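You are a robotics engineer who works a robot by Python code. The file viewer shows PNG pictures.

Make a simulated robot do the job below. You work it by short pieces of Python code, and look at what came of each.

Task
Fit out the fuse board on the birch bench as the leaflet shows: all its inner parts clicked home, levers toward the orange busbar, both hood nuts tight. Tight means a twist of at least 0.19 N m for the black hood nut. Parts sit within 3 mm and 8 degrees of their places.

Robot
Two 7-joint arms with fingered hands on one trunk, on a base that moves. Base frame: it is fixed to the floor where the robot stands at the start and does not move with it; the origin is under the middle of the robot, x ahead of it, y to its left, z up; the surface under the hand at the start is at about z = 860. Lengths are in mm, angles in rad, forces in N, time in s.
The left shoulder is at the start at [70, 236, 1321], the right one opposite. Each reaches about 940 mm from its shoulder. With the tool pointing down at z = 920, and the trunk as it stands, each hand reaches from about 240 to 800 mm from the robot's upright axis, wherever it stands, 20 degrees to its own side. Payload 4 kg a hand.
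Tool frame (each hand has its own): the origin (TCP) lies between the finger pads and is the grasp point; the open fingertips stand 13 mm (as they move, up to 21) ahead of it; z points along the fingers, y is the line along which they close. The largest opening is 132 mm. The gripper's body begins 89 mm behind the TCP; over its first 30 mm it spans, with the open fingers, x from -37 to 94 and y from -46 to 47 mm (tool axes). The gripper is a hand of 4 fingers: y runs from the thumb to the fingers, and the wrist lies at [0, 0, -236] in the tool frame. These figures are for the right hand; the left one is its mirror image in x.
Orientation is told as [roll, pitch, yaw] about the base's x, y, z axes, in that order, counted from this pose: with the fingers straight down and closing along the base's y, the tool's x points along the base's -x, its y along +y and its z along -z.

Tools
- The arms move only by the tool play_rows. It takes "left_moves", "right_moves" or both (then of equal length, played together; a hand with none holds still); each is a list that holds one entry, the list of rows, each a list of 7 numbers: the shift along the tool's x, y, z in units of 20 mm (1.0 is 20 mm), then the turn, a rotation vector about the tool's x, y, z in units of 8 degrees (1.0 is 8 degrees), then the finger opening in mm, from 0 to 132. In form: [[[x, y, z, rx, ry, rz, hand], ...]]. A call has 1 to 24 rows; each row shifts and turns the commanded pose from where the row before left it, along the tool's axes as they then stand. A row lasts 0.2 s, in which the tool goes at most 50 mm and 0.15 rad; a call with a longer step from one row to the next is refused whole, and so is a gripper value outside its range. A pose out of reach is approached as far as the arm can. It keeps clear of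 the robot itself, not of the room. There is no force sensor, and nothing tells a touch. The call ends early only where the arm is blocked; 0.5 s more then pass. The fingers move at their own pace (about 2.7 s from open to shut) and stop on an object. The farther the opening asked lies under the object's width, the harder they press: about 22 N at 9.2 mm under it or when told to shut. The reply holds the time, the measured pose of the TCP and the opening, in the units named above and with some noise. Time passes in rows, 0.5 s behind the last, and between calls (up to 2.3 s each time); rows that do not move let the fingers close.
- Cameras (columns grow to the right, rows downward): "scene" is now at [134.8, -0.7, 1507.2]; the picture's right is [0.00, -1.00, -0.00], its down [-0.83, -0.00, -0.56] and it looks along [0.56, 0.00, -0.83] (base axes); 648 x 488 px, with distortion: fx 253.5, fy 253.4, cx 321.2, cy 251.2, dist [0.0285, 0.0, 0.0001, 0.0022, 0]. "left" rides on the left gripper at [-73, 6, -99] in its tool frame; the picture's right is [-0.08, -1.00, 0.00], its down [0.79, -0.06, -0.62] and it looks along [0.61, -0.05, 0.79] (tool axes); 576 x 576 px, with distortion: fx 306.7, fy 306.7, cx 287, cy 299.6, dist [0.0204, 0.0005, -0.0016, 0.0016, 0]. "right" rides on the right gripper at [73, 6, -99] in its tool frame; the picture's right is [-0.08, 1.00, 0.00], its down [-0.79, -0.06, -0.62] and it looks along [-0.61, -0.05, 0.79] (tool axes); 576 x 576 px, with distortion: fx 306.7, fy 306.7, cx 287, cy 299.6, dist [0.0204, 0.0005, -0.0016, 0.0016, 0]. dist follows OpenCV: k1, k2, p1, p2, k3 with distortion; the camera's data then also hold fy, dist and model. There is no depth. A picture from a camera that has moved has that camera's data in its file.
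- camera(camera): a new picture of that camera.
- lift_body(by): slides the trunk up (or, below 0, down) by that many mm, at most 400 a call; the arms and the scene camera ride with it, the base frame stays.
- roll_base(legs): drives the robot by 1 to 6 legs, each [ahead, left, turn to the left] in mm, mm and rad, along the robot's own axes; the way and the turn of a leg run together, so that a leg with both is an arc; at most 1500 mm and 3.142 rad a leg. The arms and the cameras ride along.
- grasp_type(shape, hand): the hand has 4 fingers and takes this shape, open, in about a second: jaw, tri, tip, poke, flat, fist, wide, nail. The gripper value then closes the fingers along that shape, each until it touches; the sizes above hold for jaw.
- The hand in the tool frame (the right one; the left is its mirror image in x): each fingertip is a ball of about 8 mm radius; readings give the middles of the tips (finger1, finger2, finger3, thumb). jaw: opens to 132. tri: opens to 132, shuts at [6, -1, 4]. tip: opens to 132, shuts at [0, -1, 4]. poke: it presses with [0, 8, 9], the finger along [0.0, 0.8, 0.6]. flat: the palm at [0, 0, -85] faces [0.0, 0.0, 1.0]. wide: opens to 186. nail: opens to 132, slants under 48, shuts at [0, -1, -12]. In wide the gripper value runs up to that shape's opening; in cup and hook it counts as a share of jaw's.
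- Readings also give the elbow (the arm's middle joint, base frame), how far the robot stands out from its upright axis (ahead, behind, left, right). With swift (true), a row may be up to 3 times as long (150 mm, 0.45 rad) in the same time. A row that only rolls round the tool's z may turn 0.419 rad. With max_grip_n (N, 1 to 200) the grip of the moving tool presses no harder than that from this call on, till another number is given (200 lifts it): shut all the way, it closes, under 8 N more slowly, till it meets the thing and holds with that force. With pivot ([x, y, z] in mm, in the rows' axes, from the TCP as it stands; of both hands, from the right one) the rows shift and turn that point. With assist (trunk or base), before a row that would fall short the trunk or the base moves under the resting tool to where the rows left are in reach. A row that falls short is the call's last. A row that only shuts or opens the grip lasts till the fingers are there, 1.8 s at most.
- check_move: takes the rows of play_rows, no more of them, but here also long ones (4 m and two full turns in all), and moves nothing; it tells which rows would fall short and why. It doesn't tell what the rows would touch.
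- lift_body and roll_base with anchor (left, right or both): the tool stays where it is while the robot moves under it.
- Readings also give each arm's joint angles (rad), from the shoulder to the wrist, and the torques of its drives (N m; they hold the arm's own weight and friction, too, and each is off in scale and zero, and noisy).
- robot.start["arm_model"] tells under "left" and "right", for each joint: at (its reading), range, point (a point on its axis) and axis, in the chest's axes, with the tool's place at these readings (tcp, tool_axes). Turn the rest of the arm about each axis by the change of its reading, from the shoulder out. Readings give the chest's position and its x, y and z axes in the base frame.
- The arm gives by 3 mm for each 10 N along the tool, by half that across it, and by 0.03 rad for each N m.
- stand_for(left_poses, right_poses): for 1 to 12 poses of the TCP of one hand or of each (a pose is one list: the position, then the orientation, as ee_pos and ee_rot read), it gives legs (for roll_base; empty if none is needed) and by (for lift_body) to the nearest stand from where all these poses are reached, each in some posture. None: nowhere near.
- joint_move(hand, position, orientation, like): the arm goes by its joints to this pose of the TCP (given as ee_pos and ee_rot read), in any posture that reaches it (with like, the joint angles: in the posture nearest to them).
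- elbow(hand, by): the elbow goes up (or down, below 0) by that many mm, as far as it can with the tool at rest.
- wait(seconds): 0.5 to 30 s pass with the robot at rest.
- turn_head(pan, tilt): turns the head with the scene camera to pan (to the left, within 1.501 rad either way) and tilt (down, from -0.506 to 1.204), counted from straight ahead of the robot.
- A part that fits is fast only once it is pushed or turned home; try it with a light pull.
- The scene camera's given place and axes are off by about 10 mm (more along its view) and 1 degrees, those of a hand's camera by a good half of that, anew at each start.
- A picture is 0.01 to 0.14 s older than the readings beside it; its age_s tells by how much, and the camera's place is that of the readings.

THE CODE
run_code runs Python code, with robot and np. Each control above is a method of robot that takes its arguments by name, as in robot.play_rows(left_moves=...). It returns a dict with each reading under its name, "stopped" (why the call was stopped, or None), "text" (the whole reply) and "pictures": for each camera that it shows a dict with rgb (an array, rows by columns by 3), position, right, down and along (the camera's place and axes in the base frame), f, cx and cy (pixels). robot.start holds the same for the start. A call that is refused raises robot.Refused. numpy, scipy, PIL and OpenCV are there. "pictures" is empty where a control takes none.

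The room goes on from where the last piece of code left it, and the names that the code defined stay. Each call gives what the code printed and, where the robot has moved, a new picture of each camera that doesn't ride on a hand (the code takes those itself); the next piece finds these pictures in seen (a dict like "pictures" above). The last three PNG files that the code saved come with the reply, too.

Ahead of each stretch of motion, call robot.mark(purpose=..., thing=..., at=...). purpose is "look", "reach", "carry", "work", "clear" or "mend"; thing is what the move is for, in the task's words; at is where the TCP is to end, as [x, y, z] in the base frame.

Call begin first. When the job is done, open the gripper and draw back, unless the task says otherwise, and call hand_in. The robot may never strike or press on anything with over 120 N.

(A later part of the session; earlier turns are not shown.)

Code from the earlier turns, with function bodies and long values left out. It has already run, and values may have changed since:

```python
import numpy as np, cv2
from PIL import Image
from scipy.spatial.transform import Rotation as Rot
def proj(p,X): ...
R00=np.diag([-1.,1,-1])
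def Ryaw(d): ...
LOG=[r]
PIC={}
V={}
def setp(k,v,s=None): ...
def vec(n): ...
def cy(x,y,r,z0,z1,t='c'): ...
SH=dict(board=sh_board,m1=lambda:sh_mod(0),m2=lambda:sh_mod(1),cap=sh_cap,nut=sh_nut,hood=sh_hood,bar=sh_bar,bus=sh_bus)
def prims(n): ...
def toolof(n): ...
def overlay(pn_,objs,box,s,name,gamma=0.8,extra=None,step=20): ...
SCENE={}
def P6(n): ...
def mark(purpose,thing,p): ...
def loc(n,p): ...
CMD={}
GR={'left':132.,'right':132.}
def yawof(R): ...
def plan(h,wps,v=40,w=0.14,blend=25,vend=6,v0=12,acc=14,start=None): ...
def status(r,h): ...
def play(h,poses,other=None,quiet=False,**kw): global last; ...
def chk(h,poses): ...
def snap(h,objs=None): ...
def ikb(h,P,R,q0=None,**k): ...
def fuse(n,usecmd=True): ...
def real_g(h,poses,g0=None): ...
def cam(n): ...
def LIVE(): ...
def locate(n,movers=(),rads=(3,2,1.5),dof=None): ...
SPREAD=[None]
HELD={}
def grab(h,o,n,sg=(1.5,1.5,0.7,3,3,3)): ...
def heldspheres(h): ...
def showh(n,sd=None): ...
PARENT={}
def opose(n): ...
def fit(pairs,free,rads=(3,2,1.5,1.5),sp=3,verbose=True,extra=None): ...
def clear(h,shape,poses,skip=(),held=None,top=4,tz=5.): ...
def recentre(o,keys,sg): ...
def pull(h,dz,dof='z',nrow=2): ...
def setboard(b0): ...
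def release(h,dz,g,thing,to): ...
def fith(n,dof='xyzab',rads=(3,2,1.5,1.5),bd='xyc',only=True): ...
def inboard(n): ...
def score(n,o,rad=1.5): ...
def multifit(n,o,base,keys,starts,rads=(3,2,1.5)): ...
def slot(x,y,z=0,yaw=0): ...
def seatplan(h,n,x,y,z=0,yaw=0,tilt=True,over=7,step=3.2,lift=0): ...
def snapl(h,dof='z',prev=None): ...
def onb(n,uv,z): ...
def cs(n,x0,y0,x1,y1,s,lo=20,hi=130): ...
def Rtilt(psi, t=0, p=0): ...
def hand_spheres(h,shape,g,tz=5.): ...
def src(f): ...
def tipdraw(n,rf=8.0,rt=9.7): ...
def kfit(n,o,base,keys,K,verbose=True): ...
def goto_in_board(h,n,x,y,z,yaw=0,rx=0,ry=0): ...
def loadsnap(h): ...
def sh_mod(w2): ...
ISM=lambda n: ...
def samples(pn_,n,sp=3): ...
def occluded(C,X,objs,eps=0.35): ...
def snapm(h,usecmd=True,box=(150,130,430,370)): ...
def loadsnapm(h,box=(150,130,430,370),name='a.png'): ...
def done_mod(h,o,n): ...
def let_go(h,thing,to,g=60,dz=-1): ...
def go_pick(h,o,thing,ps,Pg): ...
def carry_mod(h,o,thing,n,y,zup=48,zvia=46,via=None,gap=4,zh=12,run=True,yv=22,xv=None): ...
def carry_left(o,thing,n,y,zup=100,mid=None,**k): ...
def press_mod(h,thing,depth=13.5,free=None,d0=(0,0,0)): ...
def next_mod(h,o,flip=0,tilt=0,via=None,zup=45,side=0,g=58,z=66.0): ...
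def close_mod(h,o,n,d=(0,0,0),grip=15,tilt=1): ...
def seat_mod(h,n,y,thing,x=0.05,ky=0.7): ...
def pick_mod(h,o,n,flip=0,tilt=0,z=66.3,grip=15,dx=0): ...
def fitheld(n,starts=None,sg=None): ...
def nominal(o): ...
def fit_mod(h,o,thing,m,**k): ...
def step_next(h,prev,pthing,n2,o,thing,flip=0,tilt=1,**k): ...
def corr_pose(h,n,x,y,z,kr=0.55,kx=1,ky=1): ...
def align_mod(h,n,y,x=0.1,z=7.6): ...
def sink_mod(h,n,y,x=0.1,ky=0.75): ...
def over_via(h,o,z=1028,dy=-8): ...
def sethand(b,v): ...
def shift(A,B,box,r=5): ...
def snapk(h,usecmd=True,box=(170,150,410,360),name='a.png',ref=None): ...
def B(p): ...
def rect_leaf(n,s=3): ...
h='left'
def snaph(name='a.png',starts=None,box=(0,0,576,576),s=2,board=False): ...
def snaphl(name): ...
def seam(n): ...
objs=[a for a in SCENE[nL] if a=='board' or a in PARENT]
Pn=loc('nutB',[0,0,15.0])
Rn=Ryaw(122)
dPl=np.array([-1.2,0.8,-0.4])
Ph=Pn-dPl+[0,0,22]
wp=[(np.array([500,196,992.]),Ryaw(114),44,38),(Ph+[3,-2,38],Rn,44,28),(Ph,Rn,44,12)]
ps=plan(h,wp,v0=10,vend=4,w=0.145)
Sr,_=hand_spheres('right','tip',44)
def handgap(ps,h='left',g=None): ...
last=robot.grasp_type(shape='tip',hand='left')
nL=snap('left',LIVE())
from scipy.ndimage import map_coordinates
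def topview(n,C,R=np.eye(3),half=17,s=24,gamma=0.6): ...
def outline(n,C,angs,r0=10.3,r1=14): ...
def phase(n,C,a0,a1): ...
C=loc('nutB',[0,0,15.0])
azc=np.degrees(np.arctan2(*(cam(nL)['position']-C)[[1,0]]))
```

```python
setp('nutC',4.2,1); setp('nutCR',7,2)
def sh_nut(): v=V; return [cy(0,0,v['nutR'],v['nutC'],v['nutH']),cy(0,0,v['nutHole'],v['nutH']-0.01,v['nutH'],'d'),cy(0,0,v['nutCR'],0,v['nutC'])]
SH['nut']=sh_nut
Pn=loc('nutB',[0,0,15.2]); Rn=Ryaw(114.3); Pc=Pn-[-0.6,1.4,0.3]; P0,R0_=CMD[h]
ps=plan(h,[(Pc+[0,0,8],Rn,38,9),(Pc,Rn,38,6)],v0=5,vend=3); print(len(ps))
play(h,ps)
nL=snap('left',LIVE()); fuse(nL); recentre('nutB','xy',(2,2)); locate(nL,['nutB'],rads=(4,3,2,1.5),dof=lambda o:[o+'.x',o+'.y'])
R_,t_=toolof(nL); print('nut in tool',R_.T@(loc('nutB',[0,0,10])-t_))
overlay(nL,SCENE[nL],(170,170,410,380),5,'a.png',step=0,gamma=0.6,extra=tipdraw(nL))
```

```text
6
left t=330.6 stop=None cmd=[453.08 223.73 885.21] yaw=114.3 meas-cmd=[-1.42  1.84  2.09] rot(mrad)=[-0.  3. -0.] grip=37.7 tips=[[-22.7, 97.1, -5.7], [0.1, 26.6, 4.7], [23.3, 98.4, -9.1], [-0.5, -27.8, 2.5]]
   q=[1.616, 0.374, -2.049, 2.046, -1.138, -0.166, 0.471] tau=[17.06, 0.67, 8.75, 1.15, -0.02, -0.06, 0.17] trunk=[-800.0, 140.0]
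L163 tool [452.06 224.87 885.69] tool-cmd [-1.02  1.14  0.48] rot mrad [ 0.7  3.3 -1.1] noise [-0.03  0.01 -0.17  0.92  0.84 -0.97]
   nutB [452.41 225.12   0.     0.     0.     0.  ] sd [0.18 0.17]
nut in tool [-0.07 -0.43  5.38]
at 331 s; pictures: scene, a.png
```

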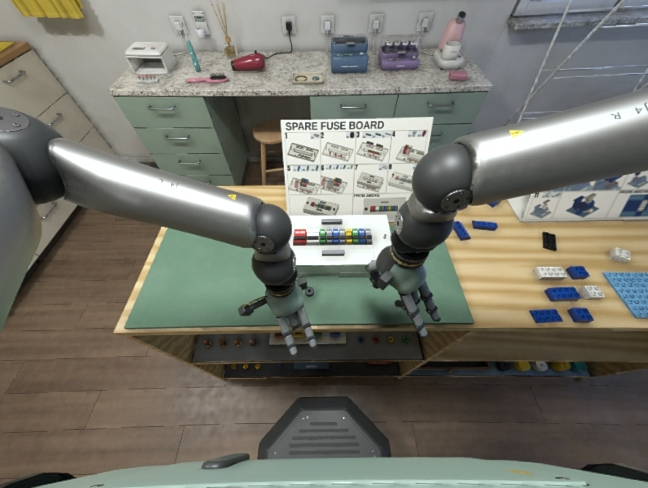

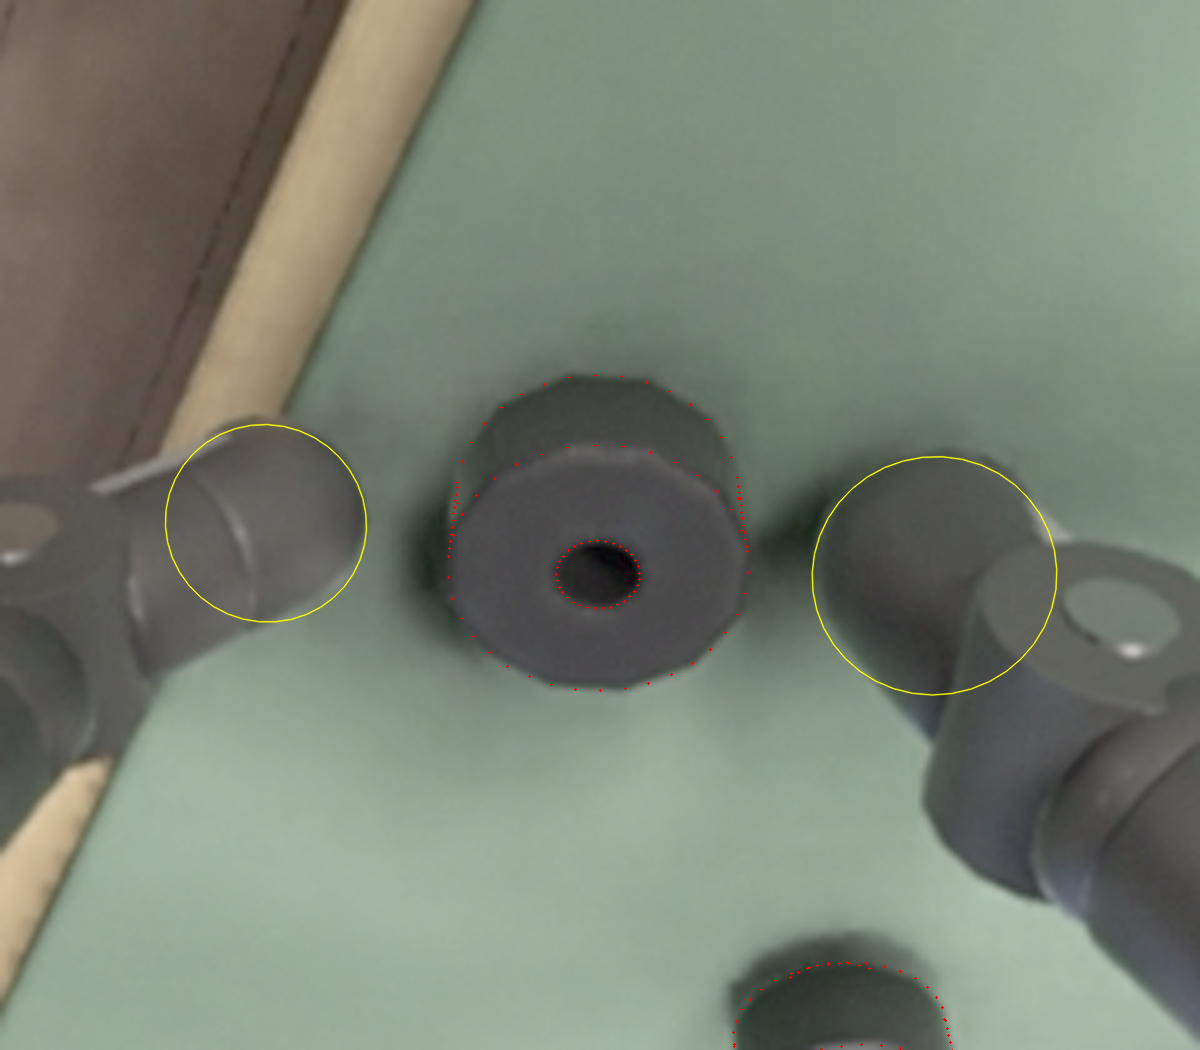

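```python
P0,R0_=CMD[h]; P1=P0+[0,0,-0.8]
play(h,[(P1,R0_,0),(P1,R0_,0)],max_grip_n=10)
grab(h,'nutB',nL,sg=(1.5,2.5,0.7,3,3,0.01))
def snapn(h,name='a.png',dof='xyzab',usecmd=True,board=False,sg=(1.5,1.5,0.5,2,2),box=(170,170,410,380),s=5):
    b=HELD[h]; n=snap(h,LIVE()); fuse(n,usecmd); SCENE[n].append(f'{b}@{n}')
    if board:
        recentre('board','xyc',(2,2,1)); objs=[a for a in SCENE[n] if a=='board' or a in PARENT]
        fit([(n,a) for a in objs],P6(n)+['board.x','board.y','board.c'],rads=(4,3,2,1.5),verbose=False); print('board',vec('board'))
    recentre(b,'xyzab',sg); sd=multifit(n,f'{b}@{n}',b,dof,[{},{'y':1.5},{'y':-1.5},{'x':1.2},{'x':-1.2},{'y':-3}],rads=(3,2,1.5,1.2)); showh(n,sd)
    overlay(n,SCENE[n],box,s,name,step=0,gamma=0.6,extra=tipdraw(n)); return n
V['nutBh.z']+=0.7
nN=snapn(h); print(opose('nutBh@'+nN)[1])
```

```text
left t=331.7 stop=None cmd=[453.08 223.73 884.41] yaw=114.3 meas-cmd=[-0.98  1.46  3.39] rot(mrad)=[0. 1. 2.] grip=18.4 tips=[[-22.6, 100.0, -9.7], [-0.4, 16.9, 5.7], [23.3, 98.4, -9.1], [0.0, -20.8, 3.6]]
   q=[1.618, 0.372, -2.047, 2.046, -1.138, -0.168, 0.473] tau=[15.43, 0.15, 7.87, 1.12, 0.19, 0.2, 0.06] trunk=[-800.0, 140.0]
nutBh [   0.05   -0.46  -15.38   -0.04   -0.19 -114.24]
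scores [64, 64, 64, 64, 21, 64] nutBh [   1.28   -0.52  -15.16    1.55    0.13 -114.24] sd [0.29 0.2  0.35 0.66 0.81]
L164 tool-cmd [-0.6   1.06  1.9 ] rot mrad [ 0.4 -0.1  0.6] noise [0. 0. 0. 0. 0. 0.]
  in hand [   1.28   -0.52  -15.16    1.55    0.13 -114.24] sd [0.29 0.2  0.35 0.66 0.81 0.  ] | in board [-195.02  115.65    0.84] [ 1.57  0.12 -0.23]
[452.43 226.18 871.16]
at 332 s; pictures: scene, a.png
```

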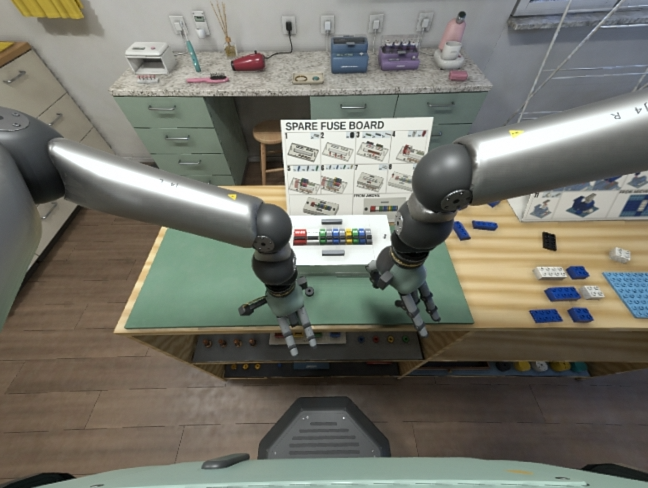

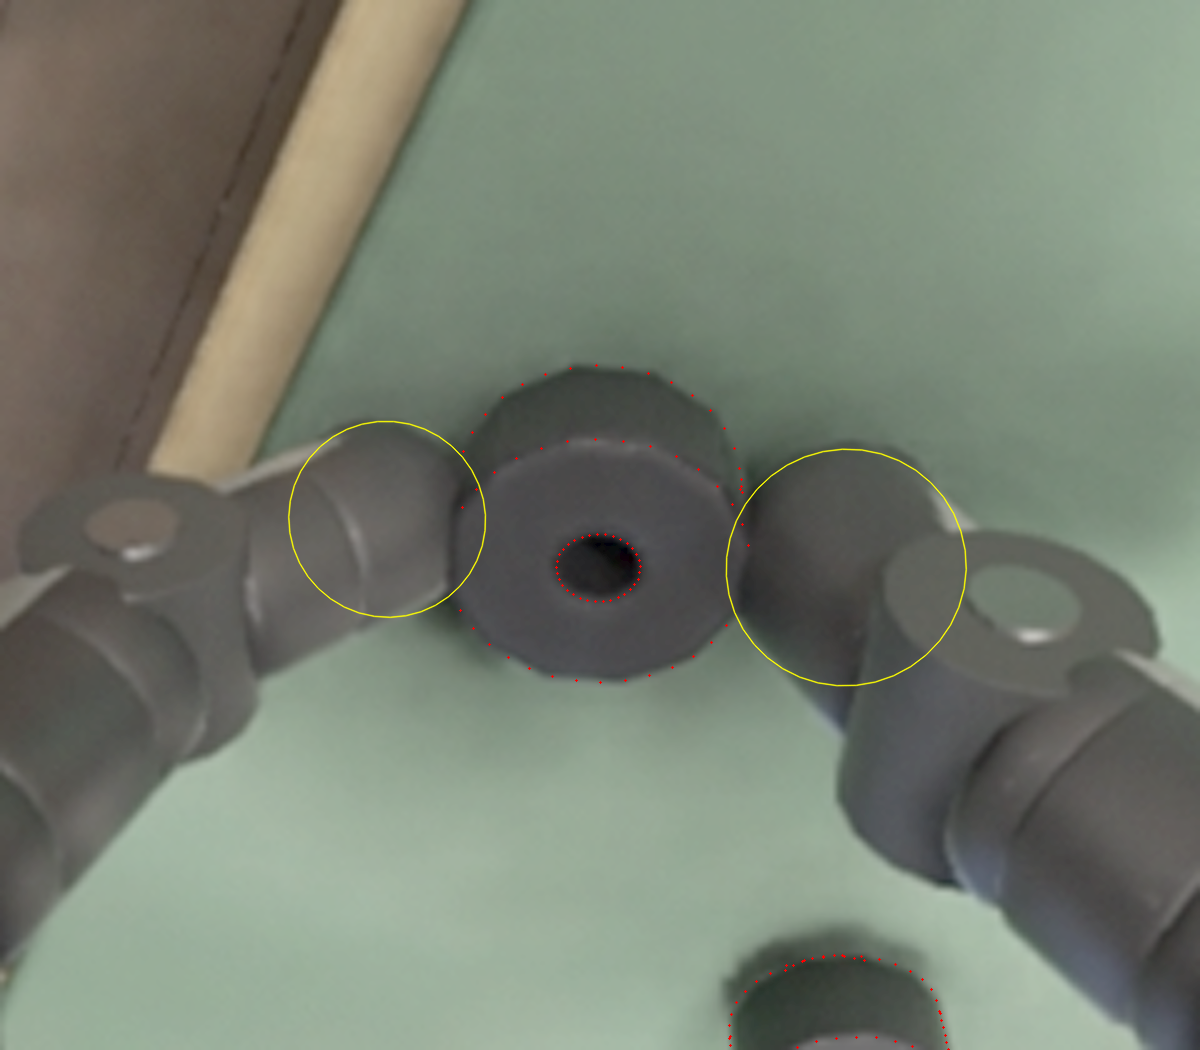

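```python
sethand('nutBh',[0.5,-0.45,-16.0,0,0,-114.24])
Ps=loc('board',[0,144.93,74.49]); print(Ps)
for psi in (135,129,90,0,-51,-60,-70): print(psi,ikb(h,Ps+[0,0,10],Ryaw(psi))[:2])
print(robot.start['arm_model']['left'][6] if isinstance(robot.start['arm_model']['left'],list) else robot.start['arm_model']['left'])
Rs_=Ryaw(129); dPl=np.array([-0.9,1.2,-0.1]); Ph=Ps+[0,0,16+19]-Rs_@R00.T@np.r_[vec('nutBh')[:2],0]-dPl; P0,R0_=CMD[h]
wp=[(P0+[0,0,16],R0_,0,11),(P0+[18,3,62],R0_,0,28),(np.array([560,245,995.]),Ryaw(123),0,36),(Ph+[-6,-1,12],Rs_,0,24),(Ph,Rs_,0,10)]
ps=plan(h,wp,v0=5,vend=4,w=0.145); hs=heldspheres(h)
for s_ in (100,77):
    SPREAD[0]=s_; print(len(ps),clear(h,'tip',[(p+dPl,r,22) for p,r,g in ps],held=hs,top=4,skip=('mat',)))
SPREAD[0]=None; print(handgap(ps),chk(h,ps)[:60])
```

```text
[647.28 256.59 944.8 ]
135 (array([ 1.73,  0.3 , -2.03,  1.4 , -1.19,  0.22,  0.31]), np.float64(1.2789769243681803e-13))
129 (array([ 1.73,  0.3 , -2.03,  1.4 , -1.19,  0.22,  0.21]), np.float64(5.859285502108464e-14))
90 (array([ 1.73,  0.3 , -2.03,  1.4 , -1.19,  0.22, -0.47]), np.float64(1.803155319699033e-13))
0 (array([ 1.74,  0.3 , -2.05,  1.41, -1.18,  0.23, -2.04]), np.float64(1.2710574864626038e-13))
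-51 (array([ 1.86,  0.23, -2.26,  1.45, -0.98,  0.35, -2.82]), np.float64(7.105427357601002e-14))
-60 (array([ 1.91,  0.2 , -2.35,  1.47, -0.89,  0.39, -2.92]), np.float64(1.4561792860887974e-13))
-70 (array([ 1.62,  0.34, -1.82,  1.36, -1.35,  0.09,  2.94]), np.float64(2.1691928285568092e-13))
{'at': [2.05425, 0.47578, -1.7579, 1.92143, -1.46067, 0.41277, -1.71322], 'range': [[-1.15192, 2.96706], [-0.40143, 2.56563], [-2.56563, 2.56563], [0.03491, 2.51327], [-1.46608, 1.46608], [-2.00713, 2.00713], [-3.00197, 3.00197]], 'point': [[65.6, 163.0, 0.4], [65.6, 236.3, 0.4], [147.5, 284.0, 43.7], [353.7, 368.0, 146.2], [434.1, 98.2, 131.2], [465.6, 102.7, 59.5], [465.9, 102.6, 4.5]], 'axis': [[0.0, -1.0, 0.0006], [-0.4678, 0.0005, 0.8838], [-0.7857, -0.4582, -0.4156], [0.3843, 0.1649, -0.9084], [-0.9044, -0.1304, -0.4063], [-0.1421, 0.9899, -0.0014], [-0.0057, 0.0006, 1.0]], 'slides': [False, False, False, False, False, False, False], 'tcp': [467.0, 102.5, -176.9], 'tool_axes': [[-1.0, -0.0002, -0.0057], [-0.0002, 1.0, -0.0006], [0.0057, -0.0006, -1.0]]}
12 [('board', (19.0, 'held')), ('mainI', (24.8, 'midtip')), ('hoodI', (30.8, 'held')), ('nutA', (49.5, 'thumbtip'))]
12 [('board', (19.0, 'held')), ('mainI', (24.8, 'midtip')), ('rcdI', (28.4, 'outtip')), ('hoodI', (30.8, 'held'))]
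117 every row is in reach
left fingertips at the last pose, as n
at 332 s; pictures: scene
```

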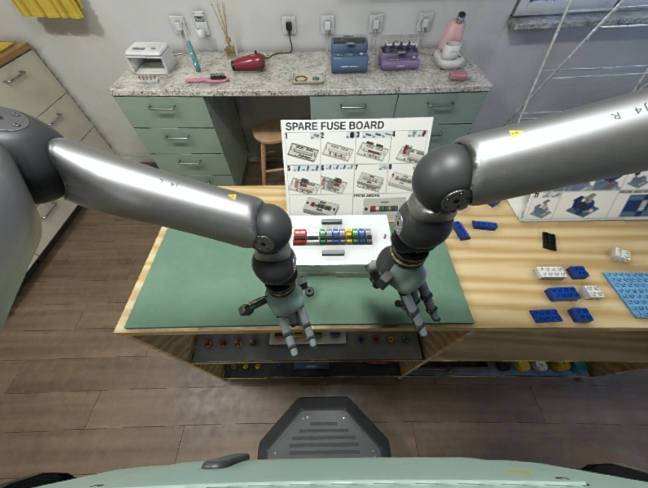

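```python
mark('carry','black hood nut',Ps+[0,0,12]); play(h,ps)
nN=snapn(h,board=True,sg=(1.0,1.0,0.7,1.5,1.5),box=(150,130,430,400),s=4.2)
```

```text
left t=334.6 stop=None cmd=[648.14 254.71 979.9 ] yaw=129.0 meas-cmd=[-1.58  1.71  1.  ] rot(mrad)=[ 2.  3. -3.] grip=20.5 tips=[[-22.8, 87.1, 0.3], [-0.9, 16.5, 5.1], [23.2, 81.9, 2.7], [0.5, -19.4, 2.9]]
   q=[1.813, 0.305, -2.061, 1.452, -1.185, 0.278, 0.241] tau=[20.7, -0.16, 9.36, -2.72, 0.12, -0.06, 0.19] trunk=[-800.0, 140.0]
board [648.69 110.64   0.     0.     0.     0.25]
scores [60, 60, 60, 58, 60, 61] nutBh [   0.23   -1.03  -15.35    0.61    0.1  -114.24] sd [0.3  0.17 0.36 0.79 0.83]
L165 tool-cmd [-0.81  1.06  1.16] rot mrad [ 4.1  4.1 -2.8] noise [-0.06  0.11  0.85  1.52  0.73 -0.02]
  in hand [   0.23   -1.03  -15.35    0.61    0.1  -114.24] sd [0.3  0.17 0.36 0.79 0.83 0.  ] | in board [ -0.12 146.02  95.4 ] [ 0.9   0.27 14.35]
at 335 s; pictures: scene, a.png
```

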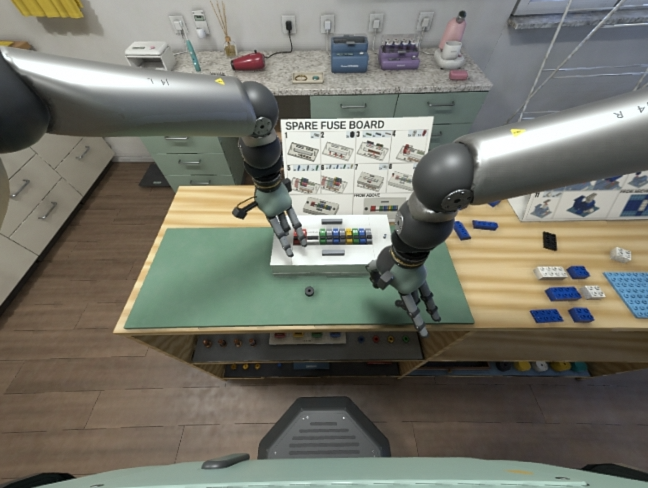

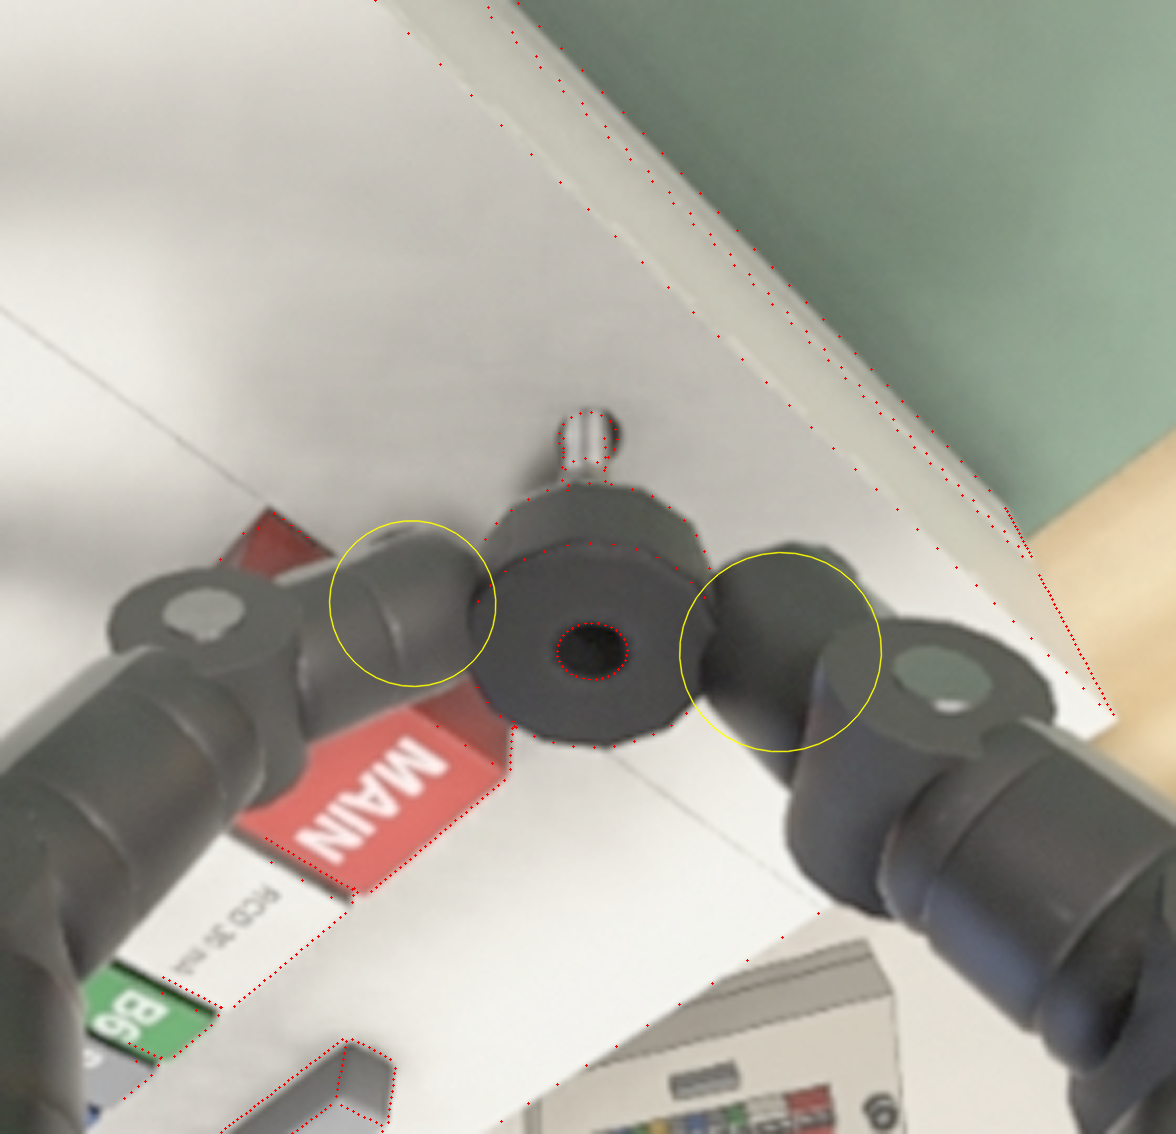

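```python
def nutmove(h,n,sy,z,k=1.0):
    p,e=inboard(n); d=opose('board')[0]@np.array([k*(0-p[0]),k*(sy*144.93-p[1]),z-p[2]]); print('shift',d); return PIC[n]['cmd'][0]+d
P0,R0_=CMD[h]; P1=nutmove(h,nN,1,77.5)+[0.5,0,0]; d=P1-P0
play(h,[(P0+d*[min(1,1.6*k),min(1,1.6*k),k],R0_,0) for k in (0.2,0.5,0.78,0.94,1)])
nN=snapn(h,board=True,sg=(0.3,0.3,0.3,0.6,0.6),box=(150,130,430,400),s=4.2)
```

```text
shift [  0.13  -1.09 -17.9 ]
left t=335.9 stop=None cmd=[648.77 253.63 962.  ] yaw=129.0 meas-cmd=[-0.51  2.4   1.1 ] rot(mrad)=[ 2.  2. -2.] grip=20.5 tips=[[-22.8, 87.1, 0.3], [-0.9, 16.5, 5.1], [23.2, 81.9, 2.7], [0.5, -19.4, 2.9]]
   q=[1.78, 0.295, -2.07, 1.431, -1.166, 0.255, 0.237] tau=[20.81, 0.11, 8.76, -2.54, 0.09, 0.04, 0.09] trunk=[-800.0, 140.0]
board [648.55 110.96   0.     0.     0.     0.21]
scores [56, 56, 56, 56, 56, 56] nutBh [   0.26   -1.03  -15.29    0.62    0.17 -114.24] sd [0.17 0.12 0.22 0.49 0.5 ]
L166 tool-cmd [-0.36  1.09  0.92] rot mrad [ 4.   2.8 -2.6] noise [ 0.01 -0.03  0.54  1.09  0.62  0.01]
  in hand [   0.26   -1.03  -15.29    0.62    0.17 -114.24] sd [0.17 0.12 0.22 0.49 0.5  0.  ] | in board [  0.99 144.66  77.32] [ 0.88  0.27 14.4 ]
at 336 s; pictures: scene, a.png
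```

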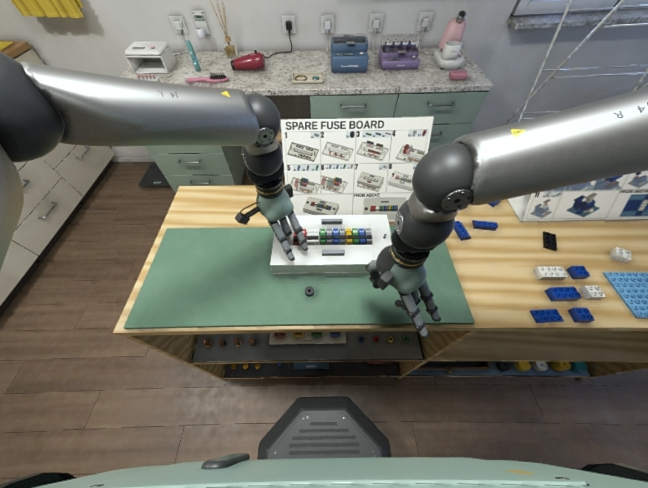

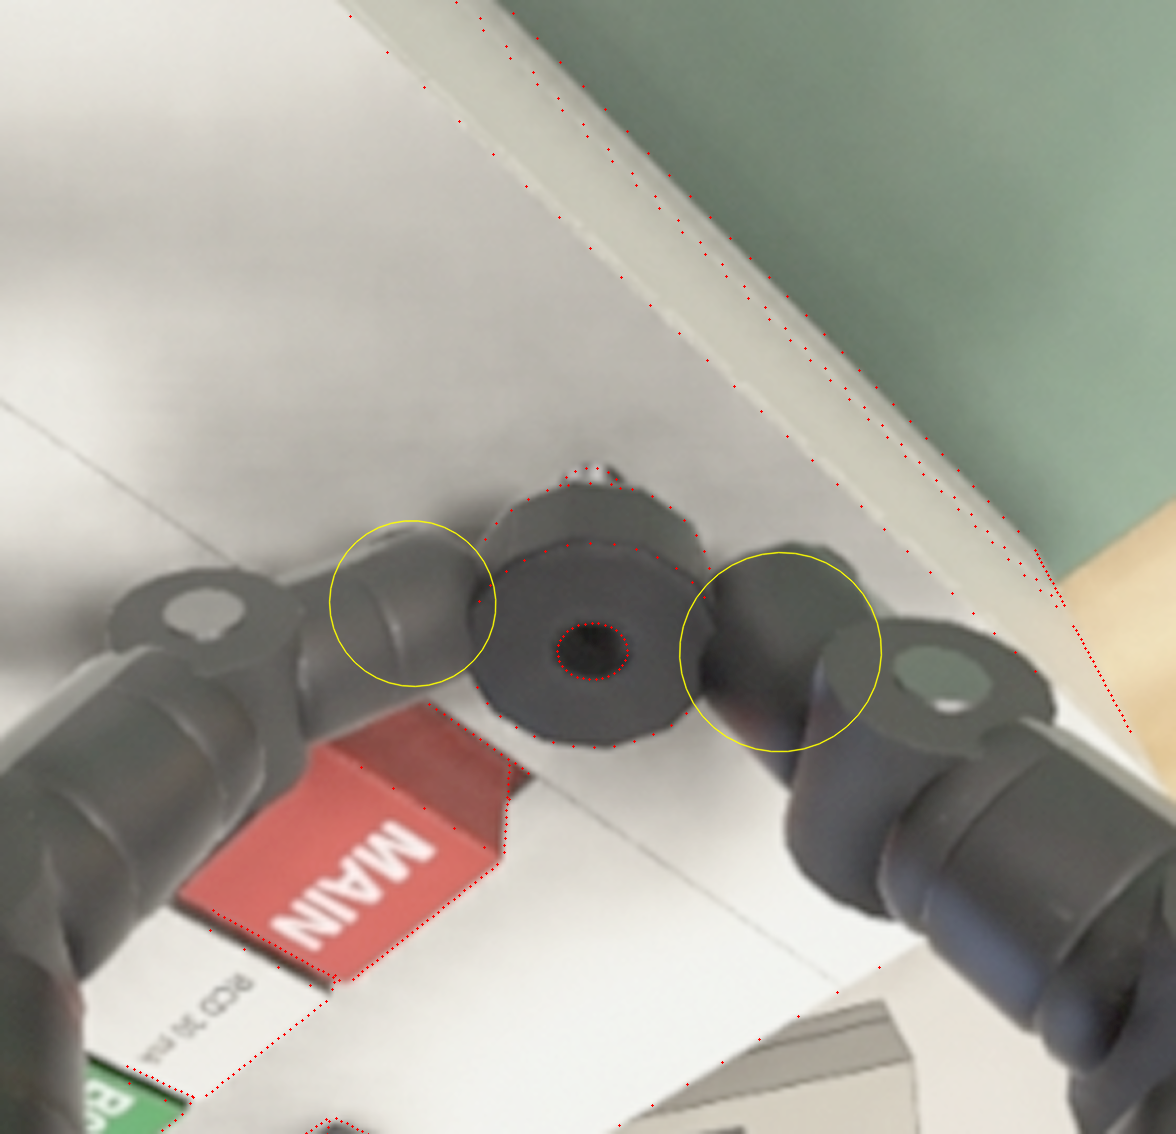

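```python
P0,R0_=CMD[h]; P1=nutmove(h,nN,1,71.0,k=0.85); d=P1-P0
play(h,[(P0+d*[kk,kk,k],R0_,0) for kk,k in ((0.8,0.1),(1,0.25),(1,0.5),(1,0.78),(1,1))])
nN=snapn(h,board=True,usecmd=False,sg=(0.5,0.5,0.5,1.5,1.5),box=(150,130,430,400),s=4.2)
```

```text
shift [-0.84  0.22 -6.32]
left t=337.1 stop=None cmd=[647.93 253.85 955.69] yaw=129.0 meas-cmd=[0.75 1.89 0.41] rot(mrad)=[ 2.  2. -2.] grip=20.5 tips=[[-22.8, 87.1, 0.3], [-0.9, 16.5, 5.1], [23.2, 81.9, 2.7], [0.5, -19.4, 2.9]]
   q=[1.768, 0.295, -2.073, 1.429, -1.157, 0.246, 0.237] tau=[20.99, 0.43, 8.95, -1.9, 0.11, -0.07, 0.13] trunk=[-800.0, 140.0]
board [648.99 111.99   0.     0.     0.     0.26]
scores [56, 54, 56, 56, 56, 56] nutBh [   0.33   -1.    -15.21    0.66    0.37 -114.24] sd [0.25 0.19 0.3  0.8  0.89]
L167 tool-cmd [-0.01  2.12  0.68] rot mrad [ 3.7  3.  -1.7] noise [-0.05 -0.11  0.21  1.64  0.88 -0.06]
  in hand [   0.33   -1.    -15.21    0.66    0.37 -114.24] sd [0.25 0.19 0.3  0.8  0.89 0.  ] | in board [  0.12 144.92  70.85] [ 0.91  0.48 14.4 ]
at 337 s; pictures: scene, a.png
```

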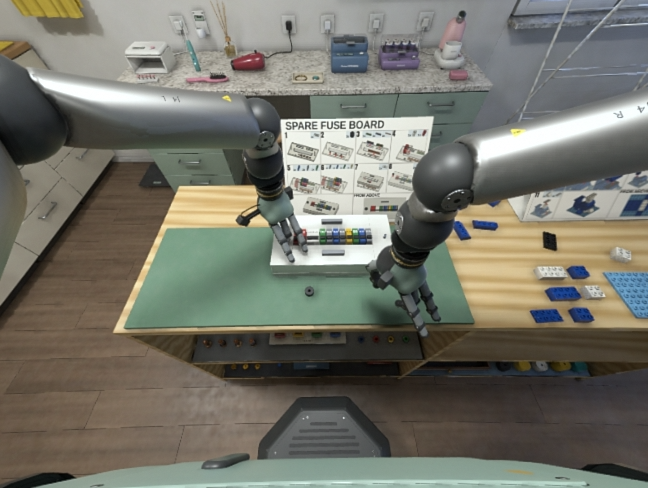

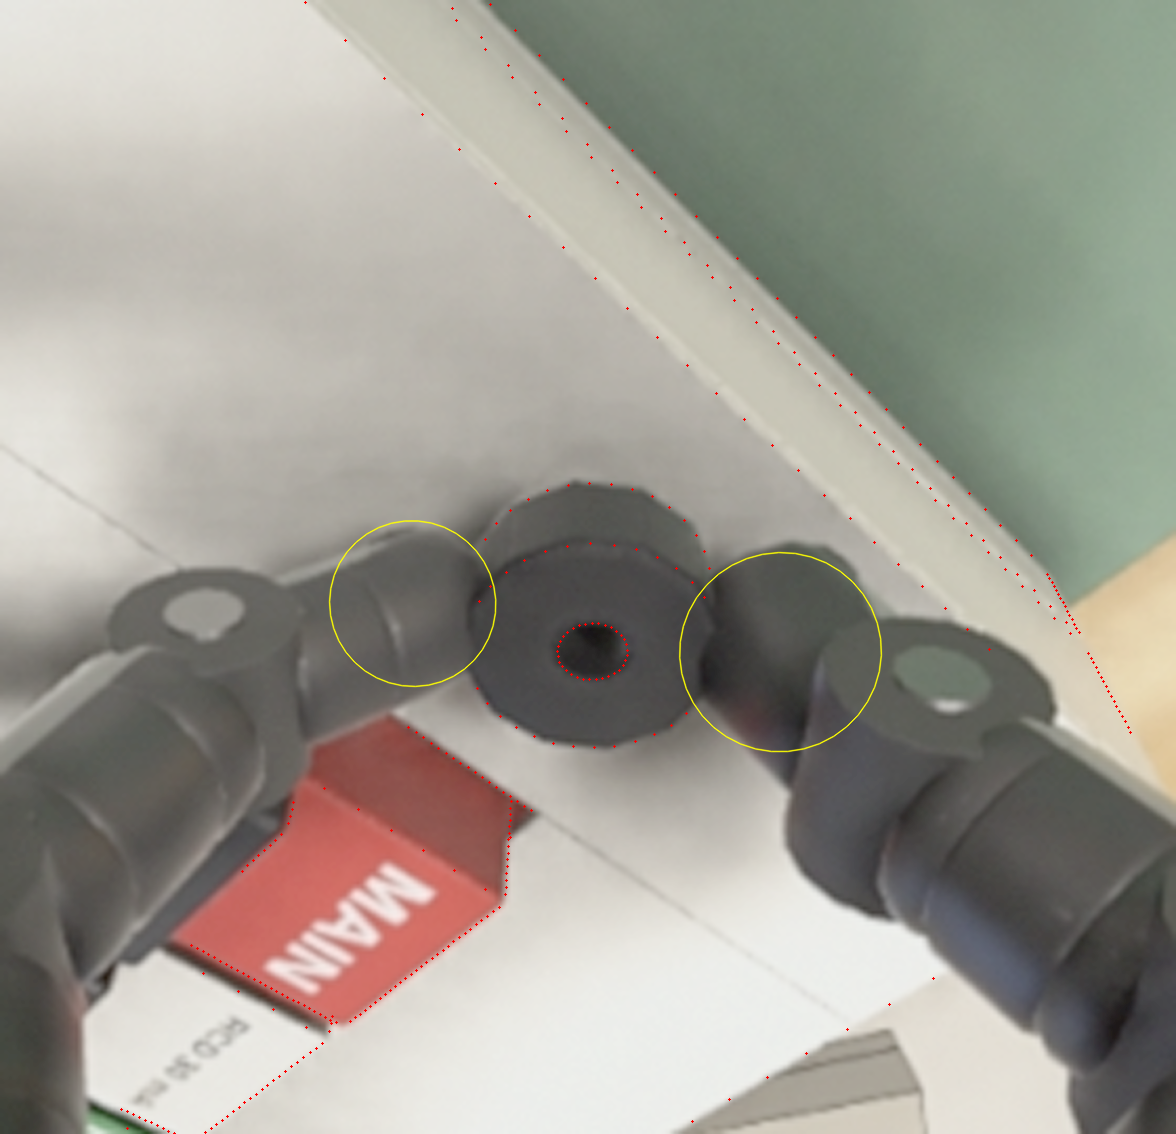

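```python
P0,R0_=CMD[h]; 
R_,t_=toolof(nN); SPREAD[0]=84; print(clear(h,'tip',[(t_-[0,0,8],R_,22)],top=4)); SPREAD[0]=None
play(h,[(P0+[0,0,-d],R0_,0) for d in (1.8,3.8,5.6,7.0)])
nN=snapn(h,board=True,usecmd=False,sg=(0.5,0.5,0.5,1.5,1.5),box=(150,130,430,400),s=4.2)
```

```text
[('hoodI', (2.4, 'thumbtip')), ('board', (7.7, 'thumbtip')), ('mainI', (11.0, 'mid1')), ('rcdI', (14.3, 'outtip'))]
left t=338.2 stop=None cmd=[647.93 253.85 948.69] yaw=129.0 meas-cmd=[0.28 2.37 2.41] rot(mrad)=[ 2.  2. -2.] grip=20.7 tips=[[-22.8, 87.1, 0.3], [0.0, 15.6, 3.9], [23.2, 81.9, 2.7], [0.5, -19.4, 2.9]]
   q=[1.759, 0.293, -2.075, 1.421, -1.152, 0.241, 0.234] tau=[19.37, -0.6, 8.2, -1.78, 0.37, 0.08, 0.06] trunk=[-800.0, 140.0]
board [648.33 111.75   0.     0.     0.     0.2 ]
scores [51, 49, 51, 50, 50, 51] nutBh [   0.25   -0.9   -14.75    0.17    0.54 -114.24] sd [0.26 0.21 0.31 0.81 0.95]
L168 tool-cmd [-0.38  1.93  2.86] rot mrad [ 3.9  2.5 -1.9] noise [0.07 0.03 0.87 1.24 0.99 0.06]
  in hand [   0.25   -0.9   -14.75    0.17    0.54 -114.24] sd [0.26 0.21 0.31 0.81 0.95 0.  ] | in board [  0.25 144.84  66.49] [ 0.42  0.62 14.45]
at 338 s; pictures: scene, a.png
```

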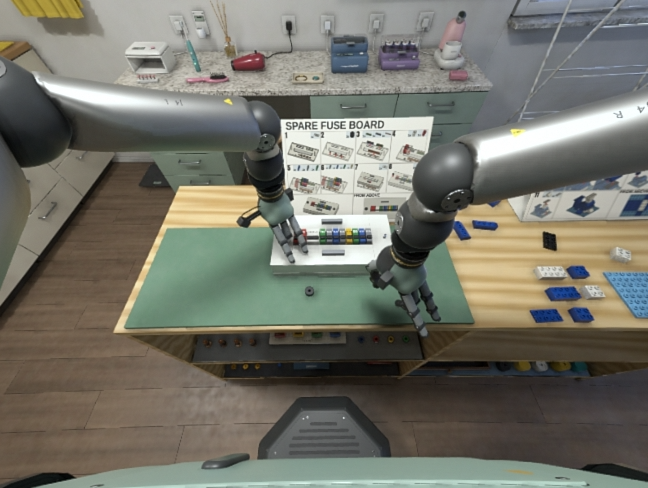

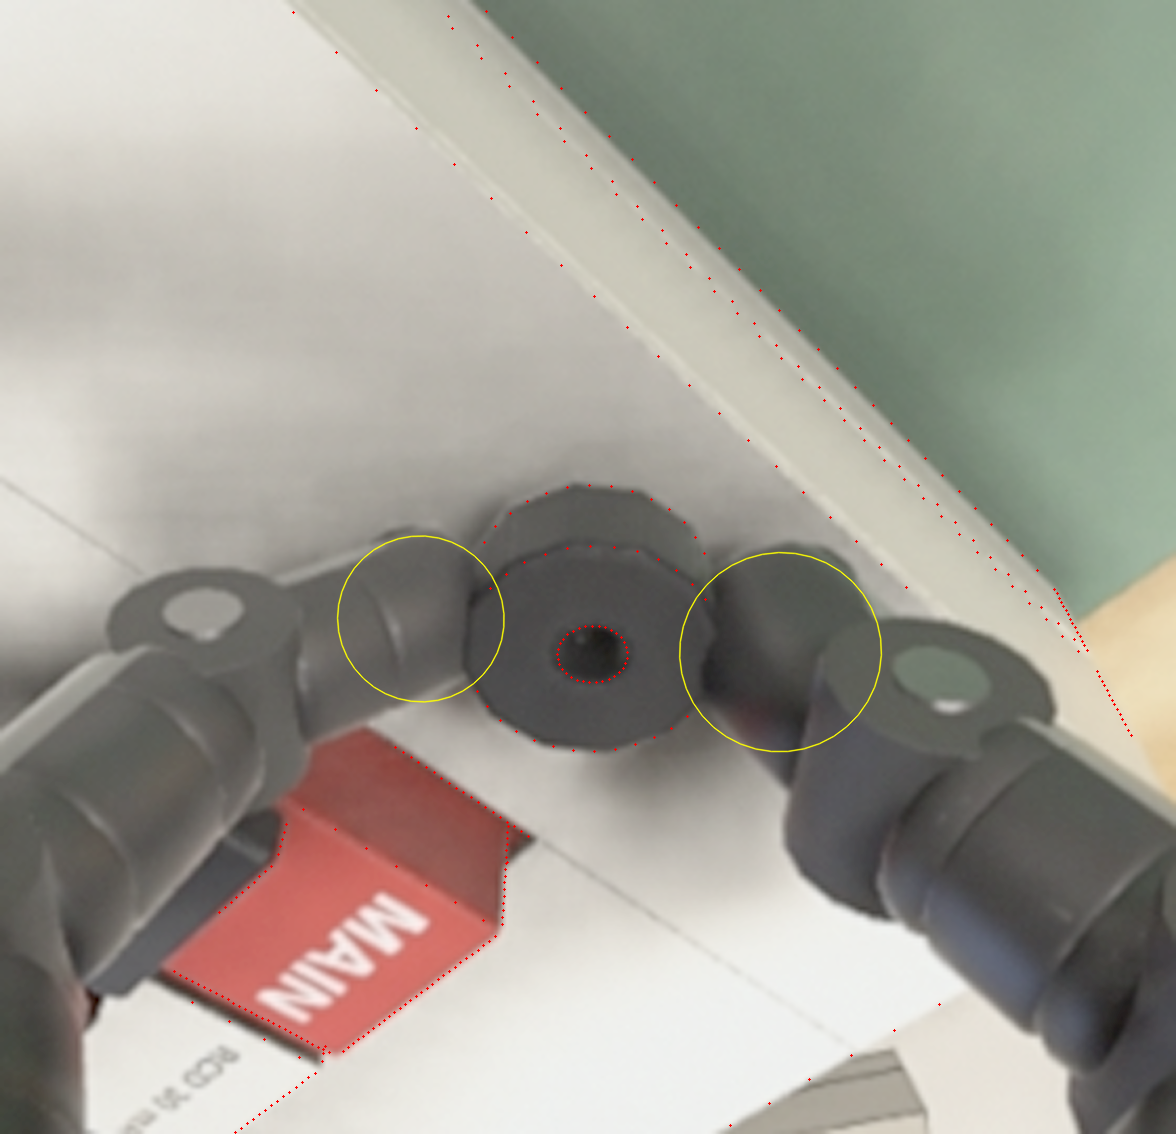

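```python
def sweep(h,sy,ztcp,g,sp,a0,a1,e=(0,-0.9)):
    row=[]; SPREAD[0]=sp
    for psi in np.linspace(a0,a1,19):
        R=Ryaw(psi); P=loc('board',[0,sy*144.93,ztcp])-R@[e[0],e[1],0]
        c=clear(h,'tip',[(P,R,g)],skip=('hoodI','board','mat'),top=1)[0]; row.append(f'{psi:.0f}:{c[1][0]:.0f}')
    SPREAD[0]=None; print(ztcp,g,' '.join(row))
for z_,g_,sp_ in ((81.2,22,77),(79.5,22,77),(78,22,77),(79.5,32,100),(83,32,100),(86,32,100)): sweep('left',1,z_,g_,sp_,129,-51)
print(vec('mainI'),prims('mainI'))
```

```text
81.2 22 129:13 119:17 109:22 99:27 89:28 79:25 69:21 59:17 49:14 39:11 29:9 19:8 9:7 -1:5 -11:4 -21:5 -31:7 -41:10 -51:14
79.5 22 129:11 119:17 109:22 99:26 89:28 79:25 69:21 59:17 49:14 39:11 29:8 19:7 9:6 -1:4 -11:3 -21:4 -31:6 -41:9 -51:13
78 22 129:10 119:16 109:22 99:26 89:28 79:24 69:20 59:16 49:13 39:10 29:8 19:6 9:5 -1:4 -11:2 -21:4 -31:5 -41:9 -51:13
79.5 32 129:10 119:16 109:21 99:26 89:28 79:24 69:19 59:15 49:11 39:8 29:5 19:3 9:2 -1:1 -11:-0 -21:1 -31:3 -41:7 -51:12
83 32 129:12 119:16 109:22 99:27 89:28 79:24 69:20 59:16 49:12 39:9 29:6 19:5 9:4 -1:2 -11:1 -21:3 -31:5 -41:8 -51:12
86 32 129:13 119:18 109:22 99:27 89:29 79:24 69:20 59:16 49:13 39:10 29:8 19:6 9:5 -1:4 -11:3 -21:4 -31:6 -41:9 -51:13
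[ 0.1  90.    9.05  0.1   0.1   0.  ] (['b', 'b', 'b', 'b', 'b', 'd', 'd', 'd', 'd'], array([[-40.33, -17.66,   5.11],
       [-22.54, -16.64,  48.53],
       [-16.79, -15.61,  68.76],
       [ 17.93, -16.95,   0.  ],
       [-40.22, -16.95,   0.  ],
       [-34.59, -12.44,  48.53],
       [-34.59,   5.53,  48.53],
       [ 27.68, -12.44,  48.53],
       [ 27.68,   5.53,  48.53]]), array([[ 40.33,  17.66,  48.53],
       [ 22.54,  16.64,  68.76],
       [ -7.19,  15.61,  76.64],
       [ 40.22,  16.95,   5.11],
       [-17.93,  16.95,   5.11],
       [-27.68,  -5.53,  49.03],
       [-27.68,  12.44,  49.03],
       [ 34.59,  -5.53,  49.03],
       [ 34.59,  12.44,  49.03]]))
at 338 s; pictures: none, as the robot has not moved
```

```python
def roll(h,steps,piv=None,g=None,dz=None,**kw):
    """steps: degrees of yaw (negative = clockwise from above), about the pivot (tool axes); dz: lifts per row"""
    global last
    g=[GR[h] if g is None else g]*len(steps) if np.ndim(g)==0 else g; dz=dz or [0]*len(steps)
    rows=[[0.,0.,-z/20,0.,0.,-s/8,float(a)] for s,z,a in zip(steps,dz,g)]
    if piv is not None: kw['pivot']=[float(piv[0]),float(piv[1]),0.]
    r=robot.play_rows(**{f'{h}_moves':[rows]},**kw); last=r; LOG.append(r)
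    P,R=CMD[h]; pv=np.array([0,0,0.]) if piv is None else np.array([piv[0],piv[1],0.]); C=P+R@pv+R[:,2]*(-sum(dz))
    R2=R@Rot.from_euler('z',-sum(steps),degrees=True).as_matrix(); CMD[h]=(C-R2@pv,R2); GR[h]=g[-1]
    if r['stopped']: print('STOPPED',r['text'])
    status(r,h); return r
mark('work','black hood nut',CMD[h][0]+[0,0,1])
PIV={'left':(-0.25,-0.9)}
try:
    roll(h,[-6,-14,-20,-22,-22,-22,-22,-22,-16,-8],piv=PIV[h])
    nN=snapn(h,board=True,usecmd=False,sg=(0.5,0.5,0.5,1.5,1.5),box=(110,90,470,440),s=3.3)
except robot.Refused as e: print('refused',e)
```

```text
left t=340.5 stop=None cmd=[648.93 255.42 948.69] yaw=-45.0 meas-cmd=[0.4  2.21 1.31] rot(mrad)=[ 5. -1. -1.] grip=21.1 tips=[[-22.8, 87.1, 0.3], [0.0, 15.6, 3.9], [23.2, 81.9, 2.7], [-0.5, -18.6, 3.2]]
   q=[1.881, 0.225, -2.3, 1.471, -0.944, 0.356, -2.684] tau=[19.66, -0.08, 7.32, -2.36, 0.38, -0.02, 0.07] trunk=[-800.0, 140.0]
board [649.1  111.63   0.     0.     0.     0.33]
scores [58, 58, 58, 58, 58, 58] nutBh [  -0.15   -0.6   -14.42    0.57    0.22 -114.24] sd [0.27 0.2  0.31 0.59 0.73]
L169 tool-cmd [-0.27  1.76  1.38] rot mrad [ 5.  -1.1 -1.4] noise [-0.08  0.01  0.04 -0.14 -0.68 -0.05]
  in hand [  -0.15   -0.6   -14.42    0.57    0.22 -114.24] sd [0.27 0.2  0.31 0.59 0.73 0.  ] | in board [ -0.11 145.31  65.33] [   0.33    0.38 -159.65]
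at 340 s; pictures: scene, a.png
```

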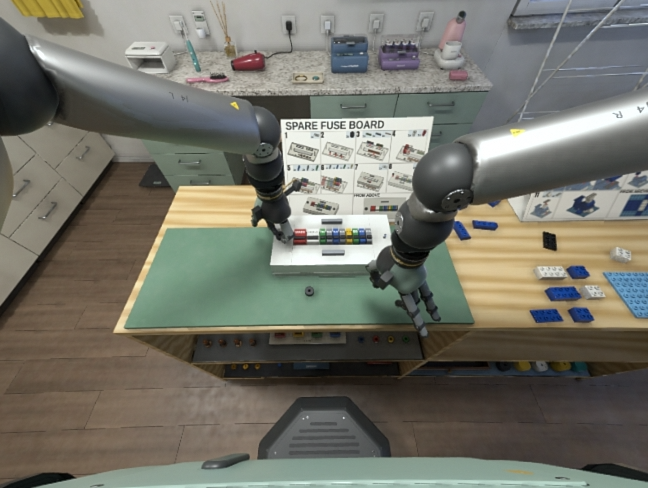

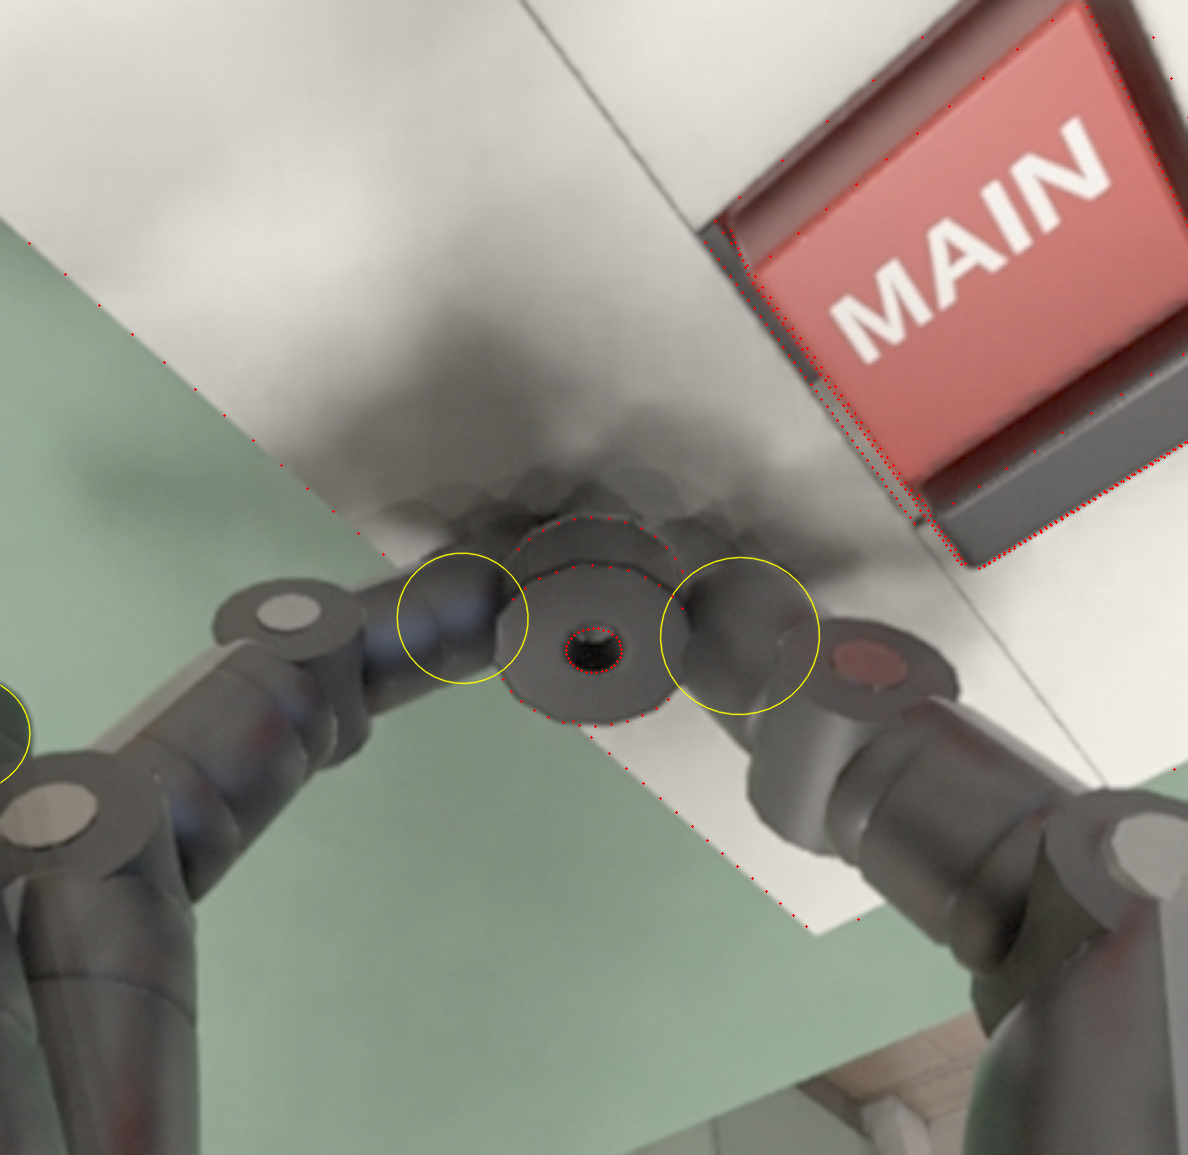

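```python
def nutphase(n,h):
    b=HELD[h]; Ro,to=opose(f'{b}@{n}'); C=to+Ro@[0,0,14.9]; az=np.degrees(np.arctan2(*(cam(n)['position']-C)[[1,0]]))
    ph=phase(n,C,az+125,az+235); psi=yawof(toolof(n)[0]); return ph,round(float((ph['vertex']+15-psi+15)%30-15),1)
print(nutphase(nN,h))
sweep('left',1,79.5,34,100,145,100); sweep('left',1,79.5,22,80,145,100)
def back(h,total,piv,lift=7,dz=0,g=34,**kw):
    n=int(np.ceil((total-28)/23.5)); s=(total-28)/n
    return roll(h,[0,6,8]+[s]*n+[8,6],piv=piv,g=g,dz=[0,0.57*lift,0.43*lift]+[0]*n+[-0.43*lift,-0.57*lift+dz],**kw)
back(h,180,PIV[h])
nO=snap(h,LIVE()); fuse(nO); overlay(nO,SCENE[nO],(150,130,430,400),4.2,'a.png',step=0,gamma=0.6,extra=tipdraw(nO))
```

```text
({'r': np.float64(12.33), 'dx': np.float64(0.17), 'dy': np.float64(-0.09), 'amp': np.float64(0.158), 'vertex': np.float64(28.5)}, -1.4)
79.5 34 145:2 142:3 140:5 138:6 135:7 132:8 130:9 128:11 125:12 122:14 120:15 118:16 115:18 112:19 110:21 108:22 105:23 102:25 100:26
79.5 22 145:-3 142:1 140:4 138:7 135:9 132:10 130:12 128:13 125:14 122:15 120:16 118:18 115:19 112:20 110:21 108:23 105:24 102:25 100:26
left t=344.3 stop=None cmd=[648.01 253.8  948.69] yaw=135.0 meas-cmd=[-0.35  1.83  0.21] rot(mrad)=[ 3.  3. -4.] grip=35.8 tips=[[-22.6, 103.3, -11.8], [-0.6, 25.4, 5.3], [23.2, 101.3, -10.9], [0.0, -27.2, 2.3]]
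   q=[1.686, 0.321, -1.95, 1.395, -1.255, 0.168, 0.283] tau=[21.53, -0.29, 9.73, -0.99, -0.06, 0.07, 0.16] trunk=[-800.0, 140.0]
at 344 s; pictures: scene, a.png
```

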